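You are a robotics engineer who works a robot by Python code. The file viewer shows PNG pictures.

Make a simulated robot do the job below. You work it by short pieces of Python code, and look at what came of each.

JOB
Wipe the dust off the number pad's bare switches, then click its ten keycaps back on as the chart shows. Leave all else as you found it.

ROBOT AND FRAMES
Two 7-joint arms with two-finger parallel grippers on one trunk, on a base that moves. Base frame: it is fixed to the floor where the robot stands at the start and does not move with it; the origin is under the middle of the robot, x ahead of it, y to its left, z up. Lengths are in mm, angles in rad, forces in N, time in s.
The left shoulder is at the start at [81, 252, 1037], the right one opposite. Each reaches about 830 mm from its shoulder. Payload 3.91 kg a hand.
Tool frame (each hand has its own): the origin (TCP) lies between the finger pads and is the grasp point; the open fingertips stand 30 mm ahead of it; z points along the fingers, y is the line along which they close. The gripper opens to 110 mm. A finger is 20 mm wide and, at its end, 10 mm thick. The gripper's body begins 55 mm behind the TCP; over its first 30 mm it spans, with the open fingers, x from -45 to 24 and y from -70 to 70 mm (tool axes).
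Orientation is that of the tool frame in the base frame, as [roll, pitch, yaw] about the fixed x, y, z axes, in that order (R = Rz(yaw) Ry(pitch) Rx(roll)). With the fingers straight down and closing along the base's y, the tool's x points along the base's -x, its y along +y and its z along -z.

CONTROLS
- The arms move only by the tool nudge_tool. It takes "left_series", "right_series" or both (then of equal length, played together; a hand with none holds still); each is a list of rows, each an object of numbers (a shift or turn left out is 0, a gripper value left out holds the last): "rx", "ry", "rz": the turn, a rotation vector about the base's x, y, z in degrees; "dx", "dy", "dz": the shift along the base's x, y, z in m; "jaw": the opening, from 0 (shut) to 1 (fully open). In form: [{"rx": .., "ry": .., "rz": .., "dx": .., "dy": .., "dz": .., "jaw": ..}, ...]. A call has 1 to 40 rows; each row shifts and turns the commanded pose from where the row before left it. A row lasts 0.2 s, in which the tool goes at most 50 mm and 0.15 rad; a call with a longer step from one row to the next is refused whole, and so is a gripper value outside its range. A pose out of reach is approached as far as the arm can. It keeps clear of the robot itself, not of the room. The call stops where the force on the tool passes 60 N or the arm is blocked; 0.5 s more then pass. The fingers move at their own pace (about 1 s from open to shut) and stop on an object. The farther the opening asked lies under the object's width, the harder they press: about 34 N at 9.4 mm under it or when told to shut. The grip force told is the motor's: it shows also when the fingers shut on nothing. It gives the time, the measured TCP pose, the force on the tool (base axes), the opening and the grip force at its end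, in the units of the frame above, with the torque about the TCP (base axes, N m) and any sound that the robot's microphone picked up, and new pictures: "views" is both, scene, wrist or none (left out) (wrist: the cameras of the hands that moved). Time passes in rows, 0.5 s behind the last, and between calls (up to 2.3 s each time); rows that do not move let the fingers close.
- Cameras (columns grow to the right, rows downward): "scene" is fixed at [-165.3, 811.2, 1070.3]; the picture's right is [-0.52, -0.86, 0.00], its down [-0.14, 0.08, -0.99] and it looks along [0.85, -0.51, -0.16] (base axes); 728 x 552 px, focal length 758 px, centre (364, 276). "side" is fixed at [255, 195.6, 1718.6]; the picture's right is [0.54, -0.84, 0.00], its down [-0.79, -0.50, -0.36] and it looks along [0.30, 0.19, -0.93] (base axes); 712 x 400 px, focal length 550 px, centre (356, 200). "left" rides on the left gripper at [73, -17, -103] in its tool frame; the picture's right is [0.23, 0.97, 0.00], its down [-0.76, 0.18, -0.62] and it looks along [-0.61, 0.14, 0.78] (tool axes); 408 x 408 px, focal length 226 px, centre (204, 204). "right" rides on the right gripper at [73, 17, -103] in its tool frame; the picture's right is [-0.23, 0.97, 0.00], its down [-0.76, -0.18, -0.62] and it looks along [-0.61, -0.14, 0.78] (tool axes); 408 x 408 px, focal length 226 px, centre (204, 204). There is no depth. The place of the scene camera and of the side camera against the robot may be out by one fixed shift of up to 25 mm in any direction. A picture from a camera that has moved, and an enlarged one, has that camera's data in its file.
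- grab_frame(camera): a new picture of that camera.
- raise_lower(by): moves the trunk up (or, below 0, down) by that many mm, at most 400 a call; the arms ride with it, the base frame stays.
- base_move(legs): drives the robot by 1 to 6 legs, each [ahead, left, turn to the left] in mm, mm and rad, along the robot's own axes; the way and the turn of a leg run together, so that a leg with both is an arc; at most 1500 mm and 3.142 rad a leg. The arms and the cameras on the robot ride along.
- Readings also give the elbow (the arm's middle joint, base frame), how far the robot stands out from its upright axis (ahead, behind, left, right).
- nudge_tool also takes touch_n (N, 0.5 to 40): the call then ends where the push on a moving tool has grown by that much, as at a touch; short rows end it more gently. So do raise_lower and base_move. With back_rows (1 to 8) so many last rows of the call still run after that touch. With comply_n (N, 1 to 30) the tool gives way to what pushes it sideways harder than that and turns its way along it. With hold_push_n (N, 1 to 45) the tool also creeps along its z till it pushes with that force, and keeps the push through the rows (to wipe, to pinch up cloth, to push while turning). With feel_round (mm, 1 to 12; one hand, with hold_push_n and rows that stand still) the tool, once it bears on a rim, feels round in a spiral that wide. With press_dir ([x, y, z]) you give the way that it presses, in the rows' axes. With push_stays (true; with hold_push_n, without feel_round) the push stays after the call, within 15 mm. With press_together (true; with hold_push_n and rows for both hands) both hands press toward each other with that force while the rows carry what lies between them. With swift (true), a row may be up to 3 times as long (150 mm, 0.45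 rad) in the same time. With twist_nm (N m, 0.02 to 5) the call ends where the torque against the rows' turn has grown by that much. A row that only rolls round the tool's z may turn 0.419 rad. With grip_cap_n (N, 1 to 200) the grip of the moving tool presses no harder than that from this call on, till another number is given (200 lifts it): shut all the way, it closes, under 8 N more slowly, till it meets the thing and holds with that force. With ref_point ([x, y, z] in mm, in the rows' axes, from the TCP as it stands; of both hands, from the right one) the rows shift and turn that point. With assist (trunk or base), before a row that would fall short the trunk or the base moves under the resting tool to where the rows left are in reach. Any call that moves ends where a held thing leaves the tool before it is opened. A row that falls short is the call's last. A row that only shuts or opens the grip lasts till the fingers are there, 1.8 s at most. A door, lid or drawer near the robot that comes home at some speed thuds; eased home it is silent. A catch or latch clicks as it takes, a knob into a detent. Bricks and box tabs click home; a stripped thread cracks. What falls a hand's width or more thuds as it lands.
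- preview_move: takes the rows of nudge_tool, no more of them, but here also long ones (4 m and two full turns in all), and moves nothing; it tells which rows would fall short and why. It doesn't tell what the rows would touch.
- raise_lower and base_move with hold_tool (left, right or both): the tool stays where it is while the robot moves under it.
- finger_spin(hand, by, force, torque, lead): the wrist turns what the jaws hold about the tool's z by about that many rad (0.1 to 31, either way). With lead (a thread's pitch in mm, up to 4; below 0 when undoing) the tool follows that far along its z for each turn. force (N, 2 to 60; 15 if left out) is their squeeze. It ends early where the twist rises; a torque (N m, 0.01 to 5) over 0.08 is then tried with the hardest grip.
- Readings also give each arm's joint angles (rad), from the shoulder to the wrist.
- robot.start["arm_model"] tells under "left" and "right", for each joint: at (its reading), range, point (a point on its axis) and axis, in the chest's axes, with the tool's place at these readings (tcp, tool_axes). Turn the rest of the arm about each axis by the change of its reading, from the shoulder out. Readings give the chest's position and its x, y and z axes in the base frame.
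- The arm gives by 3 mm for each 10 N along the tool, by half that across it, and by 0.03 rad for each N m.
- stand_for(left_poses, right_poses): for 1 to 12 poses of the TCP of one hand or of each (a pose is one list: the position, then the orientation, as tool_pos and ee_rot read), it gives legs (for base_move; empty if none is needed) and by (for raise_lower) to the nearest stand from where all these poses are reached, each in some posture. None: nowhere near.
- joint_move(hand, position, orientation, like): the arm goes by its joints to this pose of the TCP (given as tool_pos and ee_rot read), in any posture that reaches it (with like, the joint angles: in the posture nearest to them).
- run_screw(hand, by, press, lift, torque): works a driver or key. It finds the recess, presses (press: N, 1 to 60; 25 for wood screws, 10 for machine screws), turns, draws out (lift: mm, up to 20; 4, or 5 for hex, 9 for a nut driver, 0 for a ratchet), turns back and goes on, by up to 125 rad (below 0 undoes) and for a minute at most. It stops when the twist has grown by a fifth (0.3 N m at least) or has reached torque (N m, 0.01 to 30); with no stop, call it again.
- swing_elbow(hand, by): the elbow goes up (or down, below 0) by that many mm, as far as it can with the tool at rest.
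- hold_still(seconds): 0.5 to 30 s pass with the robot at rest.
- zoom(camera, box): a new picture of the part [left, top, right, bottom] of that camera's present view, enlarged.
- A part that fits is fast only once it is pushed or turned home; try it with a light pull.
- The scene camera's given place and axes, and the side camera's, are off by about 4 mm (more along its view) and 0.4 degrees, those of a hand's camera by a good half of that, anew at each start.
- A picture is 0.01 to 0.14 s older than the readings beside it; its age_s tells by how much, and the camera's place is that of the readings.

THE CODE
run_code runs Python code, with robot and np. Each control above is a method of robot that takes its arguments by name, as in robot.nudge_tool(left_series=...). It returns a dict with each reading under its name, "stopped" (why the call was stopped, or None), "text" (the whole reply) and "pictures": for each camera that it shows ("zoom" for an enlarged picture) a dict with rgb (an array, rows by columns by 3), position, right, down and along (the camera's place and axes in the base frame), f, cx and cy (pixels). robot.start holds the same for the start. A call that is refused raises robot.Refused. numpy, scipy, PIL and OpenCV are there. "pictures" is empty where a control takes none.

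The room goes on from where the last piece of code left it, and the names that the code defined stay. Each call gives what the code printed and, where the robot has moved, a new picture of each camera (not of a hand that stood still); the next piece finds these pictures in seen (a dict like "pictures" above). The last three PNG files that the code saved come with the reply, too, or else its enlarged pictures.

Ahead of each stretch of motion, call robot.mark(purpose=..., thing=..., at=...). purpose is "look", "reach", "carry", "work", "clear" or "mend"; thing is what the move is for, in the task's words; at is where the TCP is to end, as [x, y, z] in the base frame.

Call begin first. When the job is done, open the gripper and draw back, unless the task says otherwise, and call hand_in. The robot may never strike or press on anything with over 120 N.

Request:
begin()

```text
The code runs in /workdir/runs/start0.
clock: 0.0
left_tool_pos: [433.0, 376.4, 975.0]
left_ee_rot: [-3.14, 0.0, 3.14]
left_ft_force: [0.3, -0.2, 0.6]
left_wrist_torque: [0.03, -0.02, -0.04]
left_gripper_width: 110.0
left_gripper_force: 0.0
left_joint angles: [0.211, 2.079, 0.51, 2.007, 2.032, -1.447, 0.63]
left_elbow: [169.1, 538.9, 1188.5]
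right_tool_pos: [365.0, -31.4, 1051.3]
right_ee_rot: [-3.141, 0.0, 3.14]
right_ft_force: [0.0, 0.1, -0.7]
right_wrist_torque: [0.01, 0.03, 0.02]
right_gripper_width: 110.2
right_gripper_force: 0.0
right_joint angles: [2.354, 0.257, -1.112, 1.936, -1.187, 1.96, -1.339]
right_elbow: [401.5, -310.8, 1115.0]
trunk travel left (down, up): [-298.0, 217.0]
robot x, y, heading: [-1.1, -0.1, 0.003]
stands out: [485.0, 316.0, 616.0, 376.0]
chest position: [64.4, 0.2, 1047.6]
chest axes: [[0.8316, 0.0, -0.5553], [0.0, 1.0, 0.0], [0.5553, 0.0, 0.8316]]
at 0 s; pictures: scene, right, left, side
```

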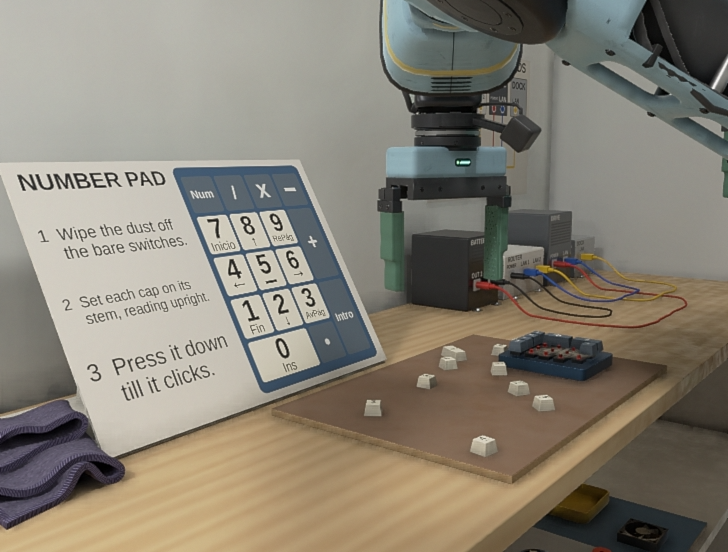

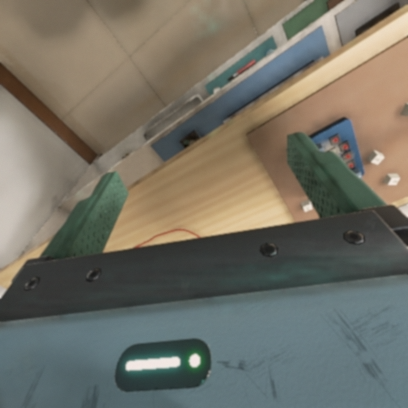

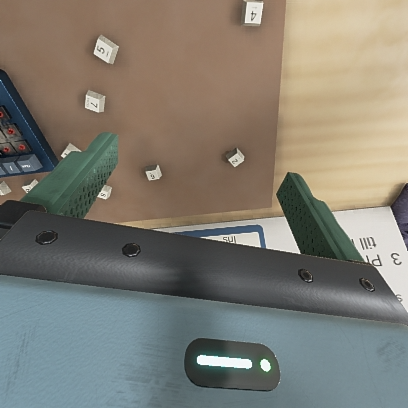

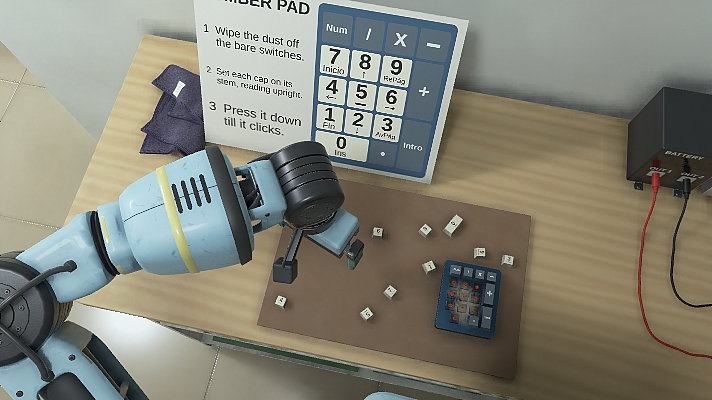

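```python
from PIL import Image
import json
def save(p,name,scale=1):
    im=Image.fromarray(np.asarray(p['rgb']).astype('uint8'))
    if scale!=1: im=im.resize((int(im.width*scale),int(im.height*scale)),Image.LANCZOS)
    im.save(name)
S=robot.start
print(S.keys())
for k,p in S['pictures'].items():
    print(k,{a:(b if a!='rgb' else b.shape) for a,b in p.items()})
print(S['arm_model'])
z1=robot.zoom(camera='side',box=[410,240,530,350])['pictures']['zoom']; save(z1,'a.png')
print({a:(b if a!='rgb' else b.shape) for a,b in z1.items()})
z2=robot.zoom(camera='side',box=[350,200,530,330])['pictures']['zoom']; save(z2,'b.png')
z3=robot.zoom(camera='side',box=[120,50,240,170])['pictures']['zoom']; save(z3,'c.png')
```

```text
dict_keys(['stopped', 'text', 'clock', 'left_tool_pos', 'left_ee_rot', 'left_ft_force', 'left_wrist_torque', 'left_gripper_width', 'left_gripper_force', 'left_joint angles', 'left_elbow', 'right_tool_pos', 'right_ee_rot', 'right_ft_force', 'right_wrist_torque', 'right_gripper_width', 'right_gripper_force', 'right_joint angles', 'right_elbow', 'trunk travel left (down, up)', 'robot x, y, heading', 'stands out', 'chest position', 'chest axes', 'pictures', 'arm_model'])
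scene {'position': array([-165.3,  811.2, 1070.3]), 'right': array([-0.516 , -0.8566,  0.    ]), 'down': array([-0.1374,  0.0828, -0.987 ]), 'along': array([ 0.8455, -0.5094, -0.1604]), 'f': 758.3, 'cx': 364.0, 'cy': 276.0, 'age_s': 0.028, 'rgb': (552, 728, 3)}
right {'position': array([ 290.3,  -15. , 1153.4]), 'right': array([0.2273, 0.9738, 0.0033]), 'down': array([ 0.761 , -0.1798,  0.6233]), 'along': array([ 0.6075, -0.1392, -0.782 ]), 'f': 226.3, 'cx': 204.0, 'cy': 204.0, 'age_s': 0.037, 'rgb': (408, 408, 3)}
left {'position': array([ 360.3,  359.4, 1077.9]), 'right': array([-2.277e-01,  9.737e-01, -7.000e-04]), 'down': array([0.7618, 0.1786, 0.6227]), 'along': array([ 0.6065,  0.1413, -0.7824]), 'f': 226.3, 'cx': 204.0, 'cy': 204.0, 'age_s': 0.029, 'rgb': (408, 408, 3)}
side {'position': array([ 255. ,  195.6, 1718.6]), 'right': array([ 0.5385, -0.8426,  0.    ]), 'down': array([-0.7865, -0.5026, -0.3588]), 'along': array([ 0.3023,  0.1932, -0.9334]), 'f': 549.5, 'cx': 356.0, 'cy': 200.0, 'age_s': 0.017, 'rgb': (400, 712, 3)}
{'left': {'at': [0.21118, 2.07904, 0.51016, 2.00661, 2.03226, -1.4474, 0.62954], 'range': [[-1.15192, 2.96706], [-0.40143, 2.56563], [-2.56563, 2.56563], [0.03491, 2.51327], [-2.86234, 2.86234], [-2.00713, 2.00713], [-3.00197, 3.00197]], 'point': [[20.0, 182.0, 0.0], [20.0, 252.0, 0.0], [9.8, 339.2, 47.5], [9.0, 535.6, 176.4], [88.2, 498.9, 230.6], [241.8, 376.9, 302.3], [272.4, 376.9, 256.6]], 'axis': [[0.0, -1.0, 0.0], [0.9778, 0.0, 0.2096], [0.102, -0.8736, -0.4759], [0.6373, 0.4247, -0.643], [-0.7355, 0.5842, -0.343], [-0.4897, -0.8084, -0.3268], [-0.5552, 0.0001, 0.8318]], 'slides': [False, False, False, False, False, False, False], 'tcp': [347.3, 376.9, 144.3], 'tool_axes': [[-0.8318, -0.0002, -0.5552], [-0.0001, 1.0, -0.0001], [0.5552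, -0.0001, -0.8318]]}, 'right': {'at': [2.35515, 0.25587, -1.1116, 1.93627, -1.1877, 1.95966, -1.33937], 'range': [[-1.15192, 2.96706], [-0.40143, 2.56563], [-2.56563, 2.56563], [0.03491, 2.51327], [-2.86234, 2.86234], [-2.00713, 2.00713], [-3.00197, 3.00197]], 'point': [[20.0, -182.0, 0.0], [20.0, -252.0, 0.0], [88.4, -277.3, 68.2], [243.3, -310.2, 241.6], [222.8, -219.5, 285.4], [142.0, -31.4, 326.8], [172.5, -31.3, 281.1]], 'axis': [[0.0, -1.0, 0.0], [0.7063, 0.0, -0.7079], [0.6849, -0.2531, 0.6833], [-0.7125, -0.4288, 0.5553], [-0.3871, 0.9004, 0.1985], [-0.8091, -0.2285, -0.5414], [0.5559, 0.0012, -0.8312]], 'slides': [False, False, False, False, False, False, False], 'tcp': [247.6, -31.2, 168.9], 'tool_axes': [[-0.8312, 0.0009, -0.5559], [0.0001, 1.0, 0.0015], [0.5559, 0.0012, -0.8312]]}}
{'position': array([ 255. ,  195.6, 1718.6]), 'right': array([ 0.5385, -0.8426,  0.    ]), 'down': array([-0.7865, -0.5026, -0.3588]), 'along': array([ 0.3023,  0.1932, -0.9334]), 'f': 1998.2, 'cx': -58.5, 'cy': -145.5, 'age_s': 0.017, 'rgb': (400, 712, 3)}
at 0 s; pictures: a.png, b.png, c.png
```

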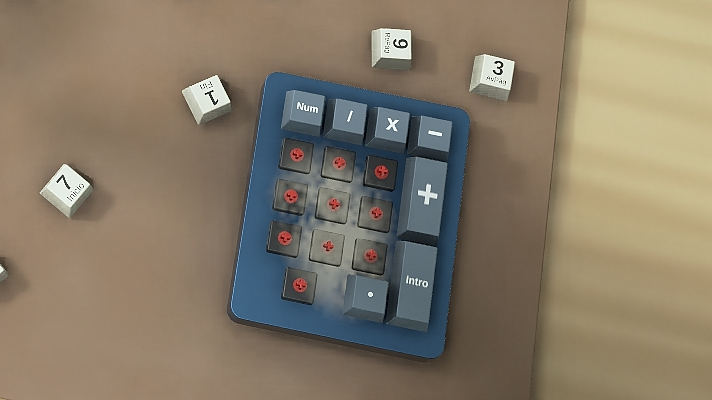

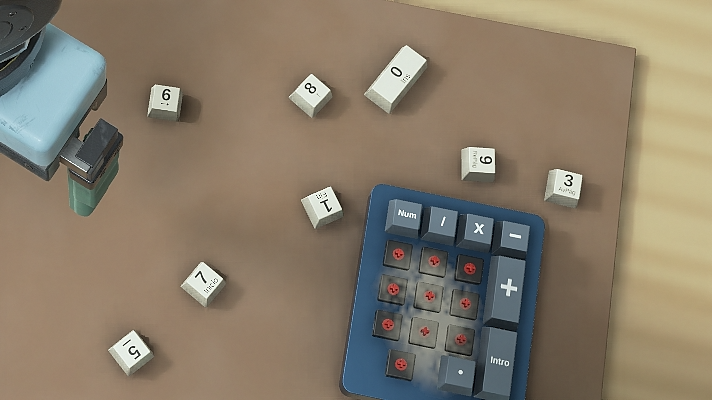

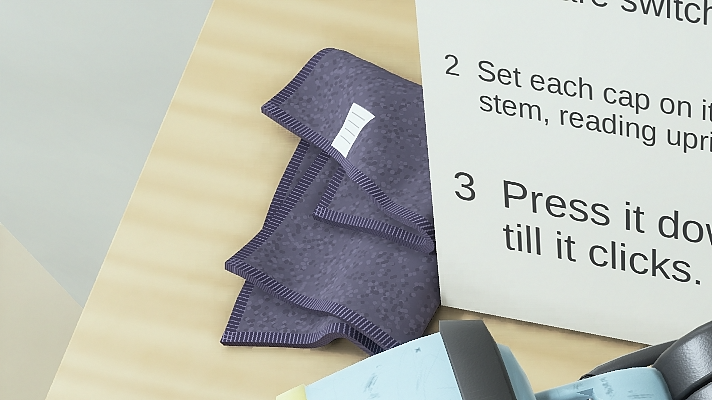

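```python
def zoom(cam,box,name=None):
    p=robot.zoom(camera=cam,box=box)['pictures']['zoom']
    if name: save(p,name)
    return p
zs1=zoom('scene',[480,310,630,420],'a.png')
zs2=zoom('scene',[0,370,200,552],'b.png')
zs3=zoom('scene',[340,320,580,480],'c.png')
```

```text
at 0 s; pictures: a.png, b.png, c.png
```

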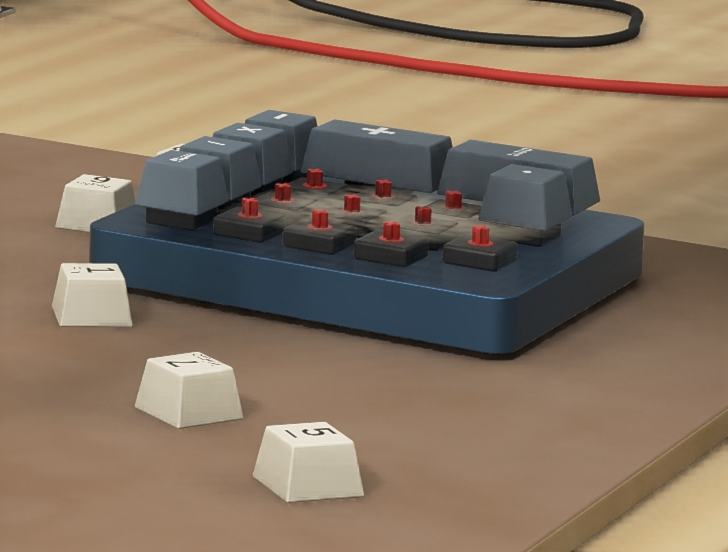

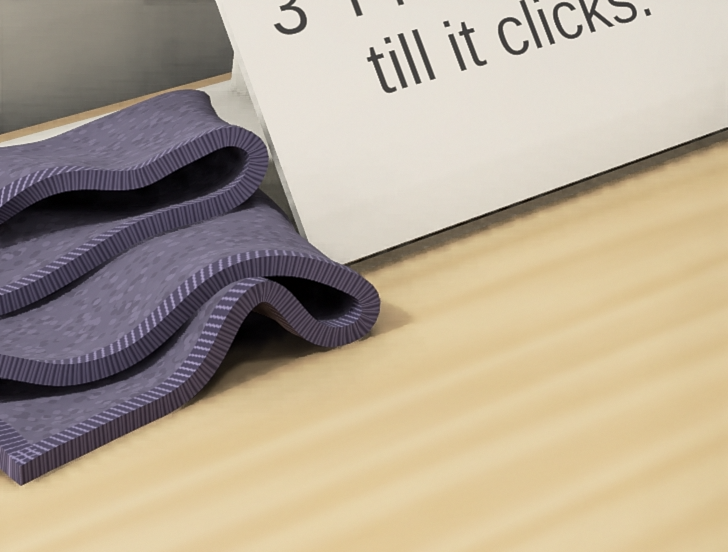

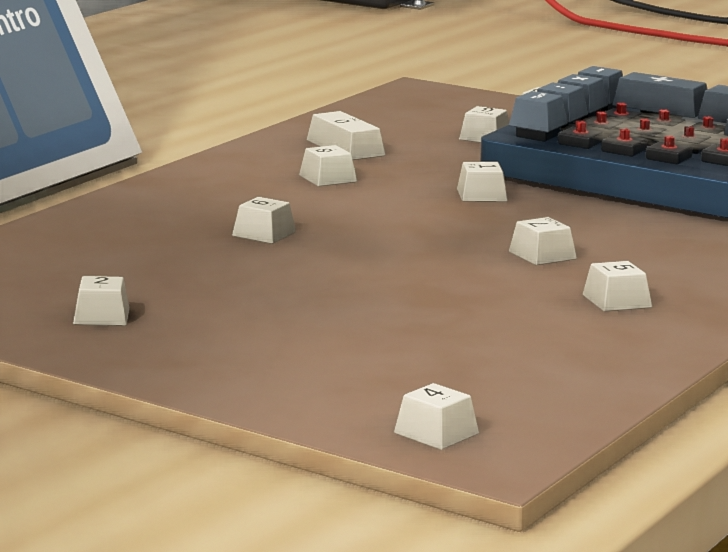

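```python
zoom('side',[0,100,360,400],'a.png')
zoom('scene',[480,400,728,552],'b.png')
save(robot.grab_frame(camera='left')['pictures']['left'],'c.png',2.5)
```

```text
at 0 s; pictures: a.png, b.png, c.png
```

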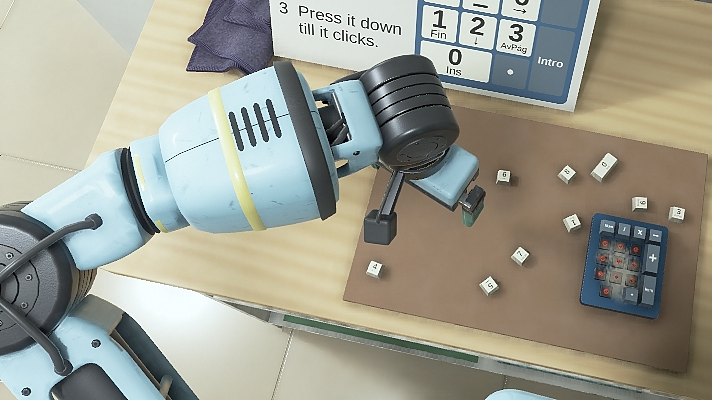

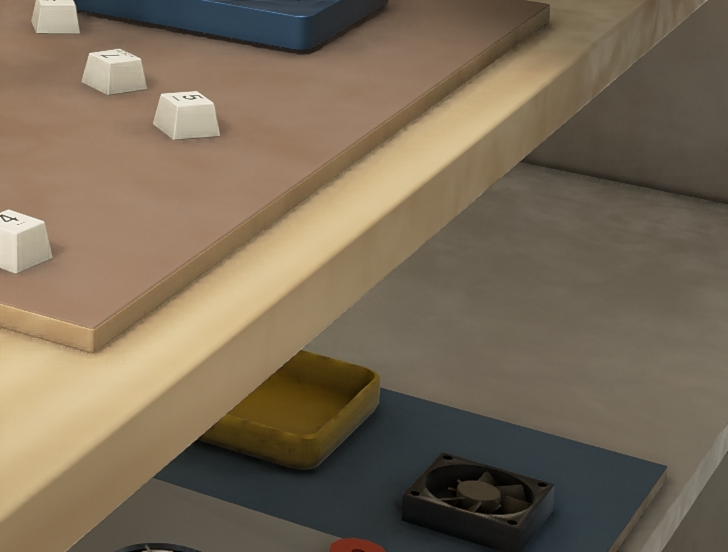

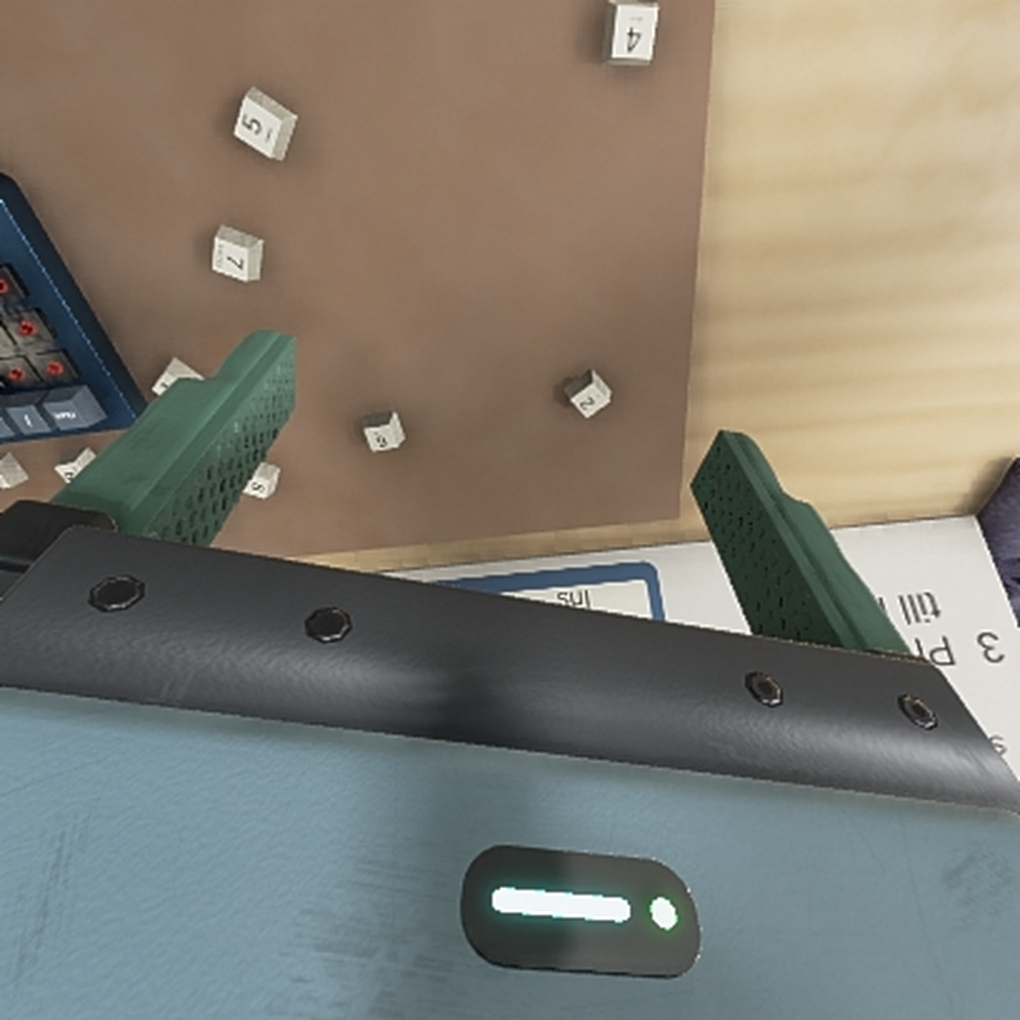

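```python
zoom('scene',[380,200,728,400],'a.png')
zoom('side',[440,60,712,400],'b.png')
save(robot.grab_frame(camera='right')['pictures']['right'],'c.png',2.5)
```

```text
at 0 s; pictures: a.png, b.png, c.png
```

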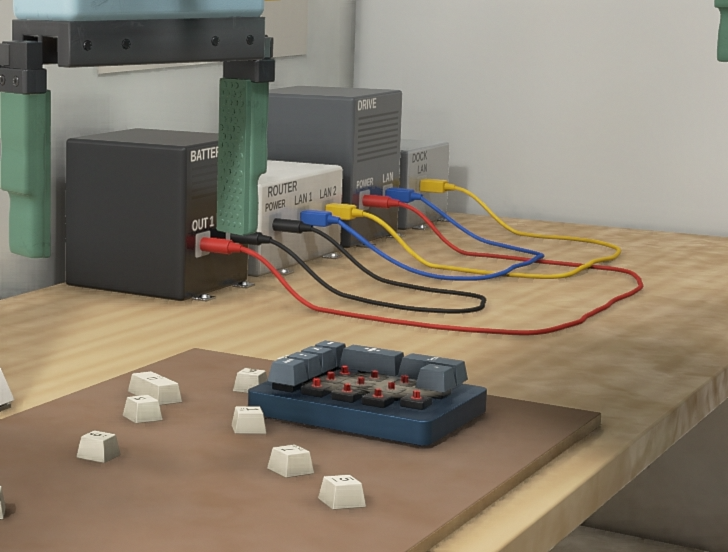

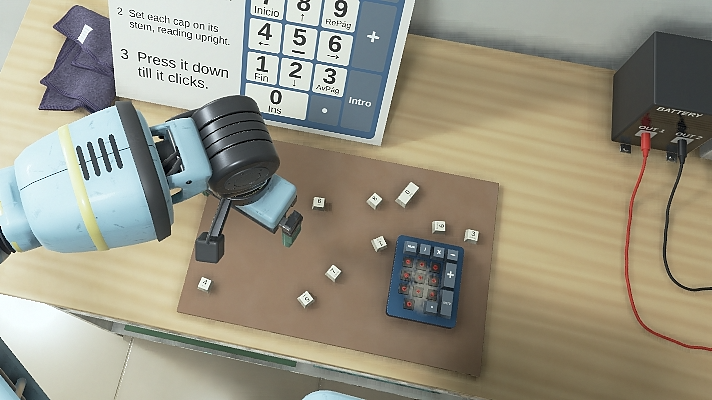

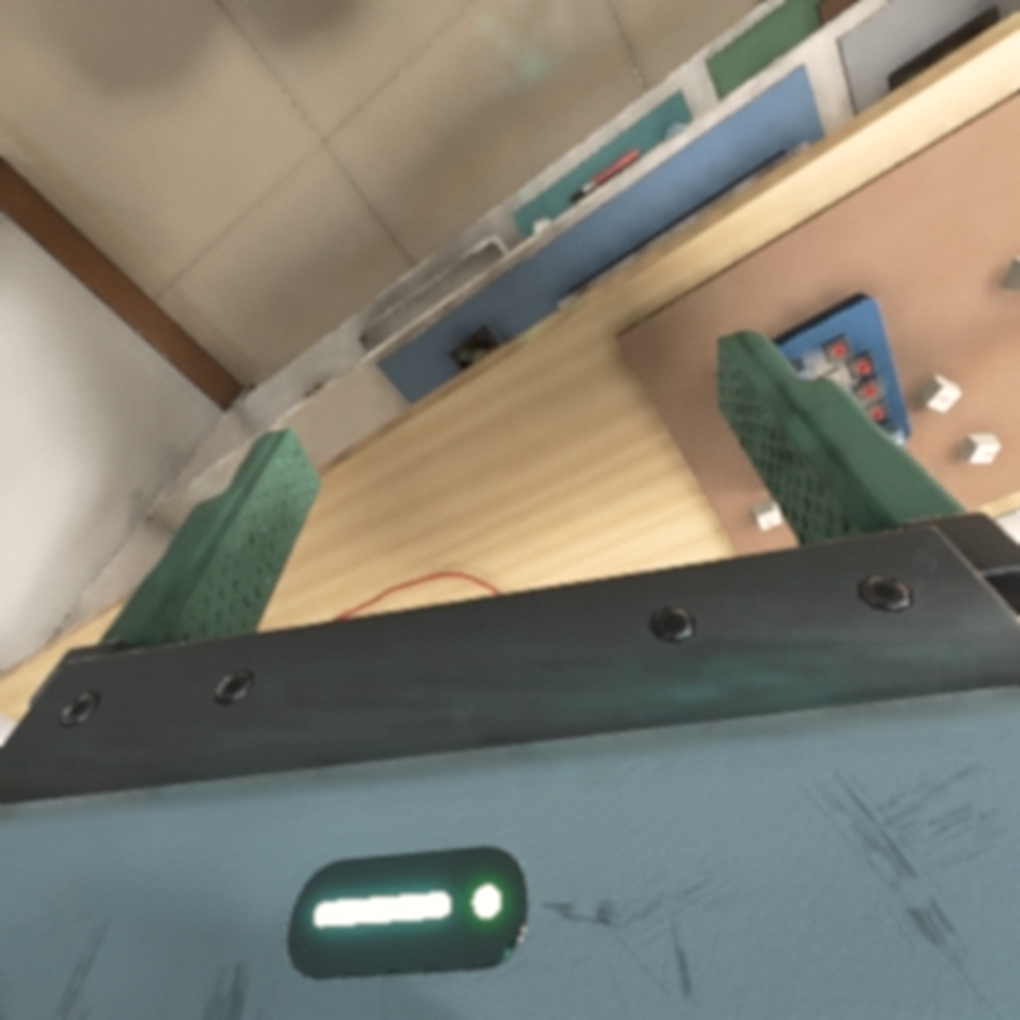

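```python
zoom('scene',[0,380,130,535],'a.png')
zoom('side',[130,55,230,165],'b.png')
zoom('left',[308,140,408,280],'c.png')
```

```text
at 0 s; pictures: a.png, b.png, c.png
```

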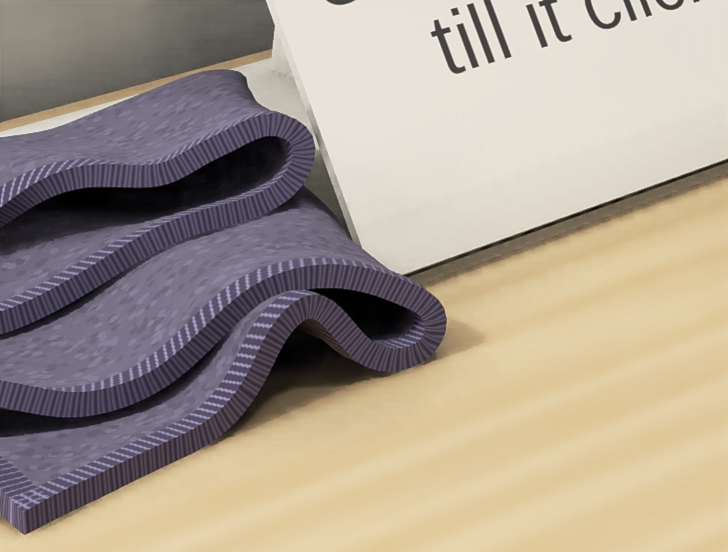

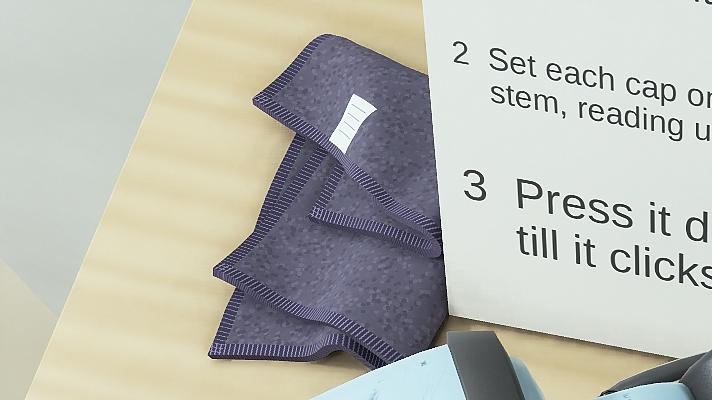

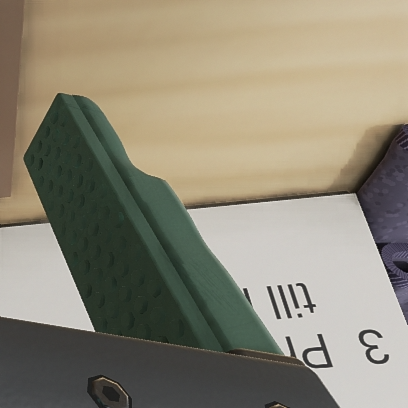

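```python
import cv2
from scipy.optimize import least_squares
from scipy.spatial.transform import Rotation as Rot
np.set_printoptions(precision=2,suppress=True,linewidth=150)
def ray(p,u,v):
    d=p['along']+p['right']*(u-p['cx'])/p['f']+p['down']*(v-p['cy'])/p['f']
    return np.array(p['position'],float),d/np.linalg.norm(d)
def proj(p,X):
    D=np.asarray(X,float)-p['position']
    z=D@p['along']
    return np.stack([p['cx']+p['f']*(D@p['right'])/z,p['cy']+p['f']*(D@p['down'])/z],-1)
def onz(p,u,v,z):
    o,d=ray(p,u,v); return o+d*(z-o[2])/d[2]
def tri(obs):
    A=np.zeros((3,3));b=np.zeros(3);rs=[]
    for p,u,v in obs:
        o,d=ray(p,u,v);M=np.eye(3)-np.outer(d,d);A+=M;b+=M@o;rs.append((M,o))
    X=np.linalg.solve(A,b)
    return X,np.array([np.linalg.norm(M@(X-o)) for M,o in rs])
P=S['pictures']
feat={
'4':dict(side=(280.5,300.5),scene=(483.5,437.5),left=(254,12.5)),
'5':dict(side=(366,313.5),scene=(543.5,396.5),left=(102.5,49.5)),
'7':dict(side=(390,291),scene=(518.5,382.5),left=(92.5,102)),
'6':dict(side=(378,231.5),scene=(426,375.5),left=(152.5,175.5)),
'2':dict(scene=(372.5,402),left=(235.5,160)),
'1':dict(side=(430,266),scene=(499,363),right=(378,159)),
'8':dict(side=(426,229),scene=(448,358),right=(394,181)),
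'3':dict(side=(508.5,259),right=(307,208)),
'A':dict(side=(257,325),scene=(513,471)),
'B':dict(scene=(271,408),left=(272,207.5)),
'C':dict(side=(531,215),scene=(476,335)),
'D':dict(side=(515,380),scene=(666,366),right=(246.5,134)),
}
for k,f in feat.items():
    print(k,*tri([(P[c],*uv) for c,uv in f.items()]))
    if 'side' in f and 'scene' in f: print('   fixed only',*tri([(P[c],*f[c]) for c in ('side','scene')]))
```

```text
4 [334.94 392.95 819.87] [ 4.41  6.37 10.5 ]
   fixed only [330.19 389.89 820.98] [0.98 0.98]
5 [393.02 263.28 818.01] [ 4.44  6.17 10.03]
   fixed only [387.82 261.1  820.53] [0.75 0.75]
7 [444.91 250.27 817.93] [4.14 5.93 9.8 ]
   fixed only [440.43 247.45 819.47] [0.75 0.75]
6 [520.13 321.82 820.69] [ 4.07  5.97 10.03]
   fixed only [517.27 318.11 818.8 ] [0.95 0.95]
2 [475.65 422.42 820.91] [7.43 7.43]
1 [513.37 214.67 823.75] [1.93 5.07 6.56]
   fixed only [512.59 212.87 819.28] [0.8 0.8]
8 [565.58 252.11 823.12] [1.07 5.27 6.12]
   fixed only [565.22 250.64 818.7 ] [1.41 1.41]
3 [588.88 109.38 835.86] [0.39 0.39]
A [278.13 401.32 811.51] [0.6 0.6]
   fixed only [278.13 401.32 811.51] [0.6 0.6]
B [543.99 504.12 810.04] [7.07 7.07]
C [690.   106.68 804.77] [4.14 4.14]
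   fixed only [690.   106.68 804.77] [4.14 4.14]
D [430.19  14.04 810.02] [4.86 4.75 8.15]
   fixed only [429.5    8.79 805.47] [0.37 0.37]
at 0 s; pictures: none, as the robot has not moved
```

```python
pix={
'4':dict(side=(280.5,301),scene=(483.5,445),left=(254,14)),
'5':dict(side=(366,313.5),scene=(543.5,402),left=(106,49.5)),
'7':dict(side=(390,291),scene=(518.5,388),left=(95,102)),
'6':dict(side=(378,232),scene=(426,381),left=(153,172)),
'2':dict(scene=(372.5,408),left=(235,157)),
'1':dict(side=(430,267),scene=(499,368),right=(376,158)),
'8':dict(side=(426,230),scene=(448,363),right=(393,180)),
'0':dict(side=(453,225),scene=(454,353)),
'9':dict(side=(480,253),scene=(498,350)),
'3':dict(side=(508,260),right=(307,207)),
}
Z={}
for k,f in pix.items():
    for c,(u,v) in f.items():
        H,W=P[c]['rgb'].shape[:2]
        w,h=W/12,H/12
        u=min(max(u,w),W-w);v=min(max(v,h),H-h)
        Z[k,c]=zoom(c,[u-w,v-h,u+w,v+h])
def topix(pz,p,u,v):
    return pz['cx']+(u-p['cx'])*pz['f']/p['f'], pz['cy']+(v-p['cy'])*pz['f']/p['f']
def crop(p,u,v,r,out=240):
    s=out/(2*r)
    M=np.array([[s,0,-(u-r)*s],[0,s,-(v-r)*s]])
    return cv2.warpAffine(np.ascontiguousarray(p['rgb']).astype('uint8'),M,(out,out),flags=cv2.INTER_CUBIC)
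def mosaic(ims,n):
    ims=list(ims)
    while len(ims)%n: ims.append(np.zeros_like(ims[0]))
    return np.vstack([np.hstack(ims[i:i+n]) for i in range(0,len(ims),n)])
ims=[]
for (k,c),pz in Z.items():
    u,v=topix(pz,P[c],*pix[k][c]); im=crop(pz,u,v,70 if c=='side' else 100)
    cv2.putText(im,k+' '+c,(3,15),0,0.5,(255,255,0),1); ims.append(im)
Image.fromarray(mosaic(ims,6)).save('a.png')
```

```text
at 0 s; pictures: a.png
```

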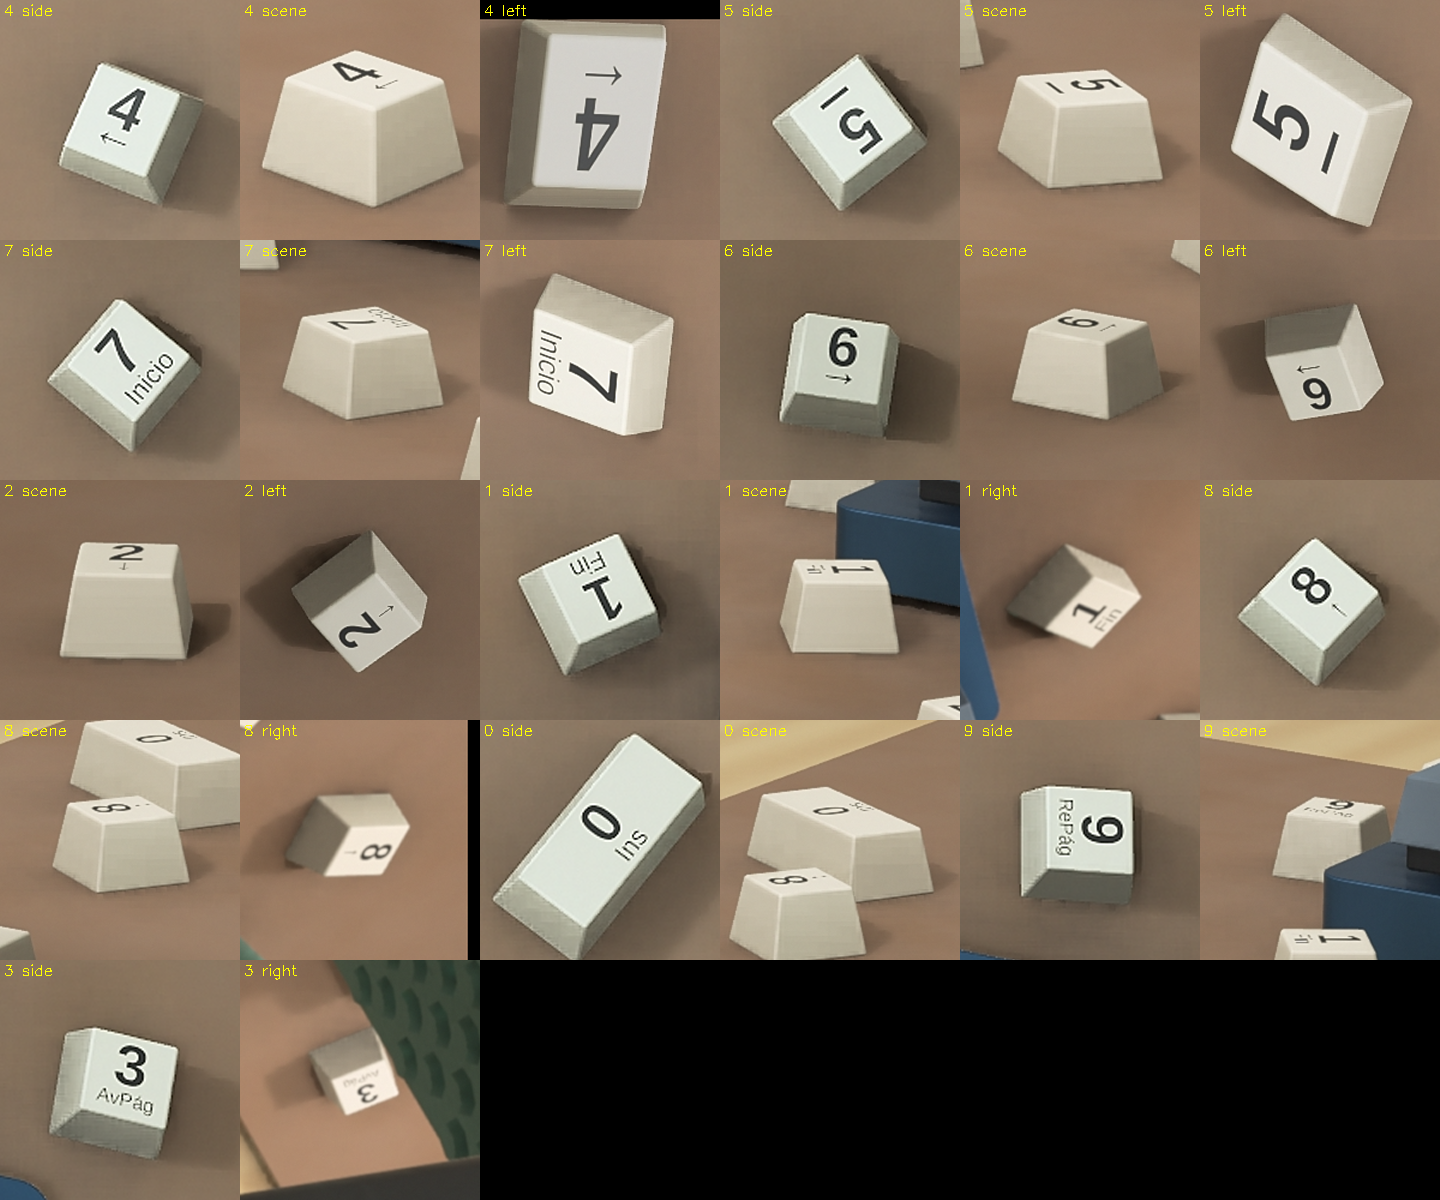

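```python
# corners in mosaic px: top TL,TR,BR,BL ; base dict
C={
('4','side'):([(102,63),(180,94),(147,176),(68,143)],{3:(60,164),2:(160,205),1:(203,99)}),
('4','scene'):([(286,79),(356,51),(444,79),(377,111)],{0:(262,167),3:(373,207),2:(463,168)}),
('4','left'):([(644,189),(534,186),(551,36),(666,37)],{0:(641,208),1:(505,205),2:(522,22)}),
('5','side'):([(919,122),(856,180),(794,116),(857,55)],{2:(773,122),1:(841,210),0:(927,141)}),
('5','scene'):([(1107,70),(1148,99),(1047,104),(1016,73)],{1:(1162,178),2:(1050,188),3:(998,150)}),
('5','left'):([(1231,150),(1260,45),(1368,113),(1335,216)],{1:(1284,14),2:(1412,101),3:(1370,226)}),
('7','side'):([(68,364),(122,299),(190,358),(135,422)],{0:(48,379),3:(131,452),2:(202,370)}),
('7','scene'):([(354,343),(302,315),(377,307),(428,332)],{1:(283,386),0:(348,419),3:(443,404)}),
('7','left'):([(634,344),(625,435),(530,402),(535,311)],{3:(554,274),0:(673,318),1:(662,428)}),
('6','side'):([(806,313),(890,322),(881,403),(797,395)],{3:(779,424),2:(884,436)}),
('6','scene'):([(1030,331),(1075,309),(1145,316),(1107,340)],{0:(1012,402),3:(1108,419),2:(1163,388)}),
('6','left'):([(1361,409),(1291,420),(1267,356),(1340,345)],{0:(1384,383),3:(1356,304),2:(1265,320)}),
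('2','scene'):([(82,543),(177,545),(171,577),(77,575)],{3:(60,656),2:(186,659)}),
('2','left'):([(359,672),(316,623),(376,573),(421,623)],{1:(292,591),2:(371,530),3:(427,596)}),
('1','side'):([(653,613),(576,647),(541,567),(619,534)],{2:(518,579),1:(566,675),0:(662,632)}),
('1','scene'):([(877,560),(885,584),(800,583),(793,559)],{1:(899,653),2:(791,652),3:(780,621)}),
('1','right'):([(1045,627),(1094,575),(1141,597),(1091,648)],{1:(1066,544),0:(1005,610)}),
('8','side'):([(1261,597),(1316,539),(1379,592),(1324,651)],{0:(1238,617),3:(1318,685),2:(1385,613)}),
('8','scene'):([(103,825),(70,801),(141,796),(176,817)],{1:(53,863),0:(100,892),3:(189,880)}),
('8','right'):([(410,825),(383,875),(324,876),(351,825)],{3:(317,795),0:(391,793)}),
('0','side'):([(518,878),(635,734),(702,783),(586,927)],{0:(493,899)}),
('0','scene'):([(855,836),(762,793),(827,787),(920,827)],{3:(934,890),1:(748,855)}),
('9','side'):([(1133,791),(1133,873),(1048,869),(1048,786)],{3:(1022,792),2:(1021,896),1:(1130,903)}),
('9','scene'):([(1318,797),(1384,803),(1357,822),(1287,817)],{3:(1273,876)}),
('3','side'):([(95,1027),(178,1047),(164,1129),(80,1110)],{0:(66,1033),3:(49,1135),2:(157,1159)}),
('3','right'):([(398,1100),(347,1115),(333,1076),(383,1062)],{}),
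}
keys=list(Z.keys())
OBS=[]
for (k,c),(top,base) in C.items():
    i=keys.index((k,c)); ox,oy=(i%6)*240,(i//6)*240
    pz=Z[k,c]; u,v=topix(pz,P[c],*pix[k][c]); r=70 if c=='side' else 100; s=240/(2*r)
    for j,q in list(enumerate(top))+[(4+j,q) for j,q in base.items()]:
        uu=(q[0]-ox)/s+u-r+0.5; vv=(q[1]-oy)/s+v-r+0.5
        OBS.append((k,c,j,(uu-pz['cx'])/pz['f'],(vv-pz['cy'])/pz['f']))
def capcorners(x,y,z,a,sh,wide=False):
    # a: heading of legend 'up'
    tw,td,bw,h,sl,off=sh
    e=19.05/2 if wide else 0
    up=np.array([np.cos(a),np.sin(a),0]);rt=np.array([np.sin(a),-np.cos(a),0]);o=np.array([x,y,z])
    sg=[(-1,1),(1,1),(1,-1),(-1,-1)]
    return np.array([o+rt*i*(tw/2+e)+up*(j*td/2+off)+[0,0,h+sl*j] for i,j in sg]+[o+rt*i*(bw/2+e)+up*j*bw/2 for i,j in sg])
def corr(p,d):
    R=Rot.from_rotvec(d[3:6]).as_matrix()
    q=dict(p);q['position']=p['position']+d[:3]
    for a in('right','down','along'):q[a]=R@p[a]
    return q
def nproj(p,X):
    D=np.asarray(X,float)-p['position'];z=D@p['along']
    return np.stack([(D@p['right'])/z,(D@p['down'])/z],-1),z
names=list(pix);cams=['side','scene','left','right']
x0=[]
for k in names:
    c='side' if k!='2' else 'scene'
    T=np.array([onz(P[c],o[3]*P[c]['f']+P[c]['cx'],o[4]*P[c]['f']+P[c]['cy'],820) for o in OBS if o[0]==k and o[1]==c and o[2]<4])
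    up=T[0]+T[1]-T[2]-T[3]; x0+=[*T.mean(0)[:2],np.arctan2(up[1],up[0])]
x0=np.array(x0+[810,14,14,18,11,0,0]+[0]*24,float)
def res(x):
    cs={k:capcorners(x[3*i],x[3*i+1],x[30],x[3*i+2],x[31:37],k=='0') for i,k in enumerate(names)}
    cc={c:corr(P[c],x[37+6*i:43+6*i]) for i,c in enumerate(cams)}
    r=[]
    for k,c,j,a,b in OBS:
        n,z=nproj(cc[c],cs[k][j]); r+=list((n-[a,b])*z/0.25)
    for i,c in enumerate(cams):
        d=x[37+6*i:43+6*i]
        r+=list(d[:3]/(14 if i<2 else 1.5))+list(d[3:]/(0.005 if i<2 else 0.003))
    return np.array(r)
sol=least_squares(res,x0,loss='soft_l1');x=sol.x
print(np.std(sol.fun))
for i,k in enumerate(names):print(k,x[3*i:3*i+2],np.degrees(x[3*i+2]))
print(x[30:37])
for i,c in enumerate(cams):print(c,x[37+6*i:40+6*i],np.degrees(x[40+6*i:43+6*i]))
cov=np.linalg.inv(sol.jac.T@sol.jac);print(np.sqrt(np.diag(cov)))
BA0=x.copy()
zp_side=zoom('side',[400,255,540,345],'a.png'); save(zp_side,'a.png',2)
zp_scene=zoom('scene',[494,310,618,404],'b.png'); save(zp_scene,'b.png',2)
zp_left=zoom('left',[0,70,110,180],'c.png'); save(zp_left,'c.png',2)
```

```text
1.0557317837490454
4 [342.82 398.79] 11.940659183692748
5 [401.68 269.2 ] -109.05686738709777
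7 [453.47 255.93] 81.9569015100822
6 [528.91 327.12] 24.295433354986578
2 [482.41 428.58] -34.74669057439412
1 [524.7  223.13] -124.59120969301603
8 [576.59 260.55] 79.11841477656472
0 [611.05 224.85] 82.9797132872871
9 [592.05 162.47] -61.64681026897461
3 [605.2 116.7] 18.15496731356358
[807.79  13.71  13.94  17.61  11.43   0.02  -0.01]
side [13.6   9.36 -2.88] [0.   0.07 0.05]
scene [ 9.9  11.38  0.17] [ 0.16 -0.3   0.01]
left [-0.6  -1.33  0.34] [ 0.02 -0.03  0.05]
right [ 0.36  0.95 -0.31] [-0.11  0.08 -0.07]
[1.38 2.25 0.01 1.44 1.78 0.01 1.6  1.76 0.01 1.92 1.99 0.01 1.74 2.4  0.01 1.89 1.7  0.01 2.15 1.81 0.01 2.32 1.75 0.01 2.24 1.68 0.01 2.33 1.69
 0.01 2.35 0.12 0.11 0.13 0.11 0.05 0.05 3.32 3.82 4.15 0.   0.   0.   3.67 4.73 1.45 0.   0.   0.   1.34 2.02 1.27 0.   0.   0.   1.3  1.78 1.26
 0.   0.   0.  ]
at 0 s; pictures: a.png, b.png, c.png
```

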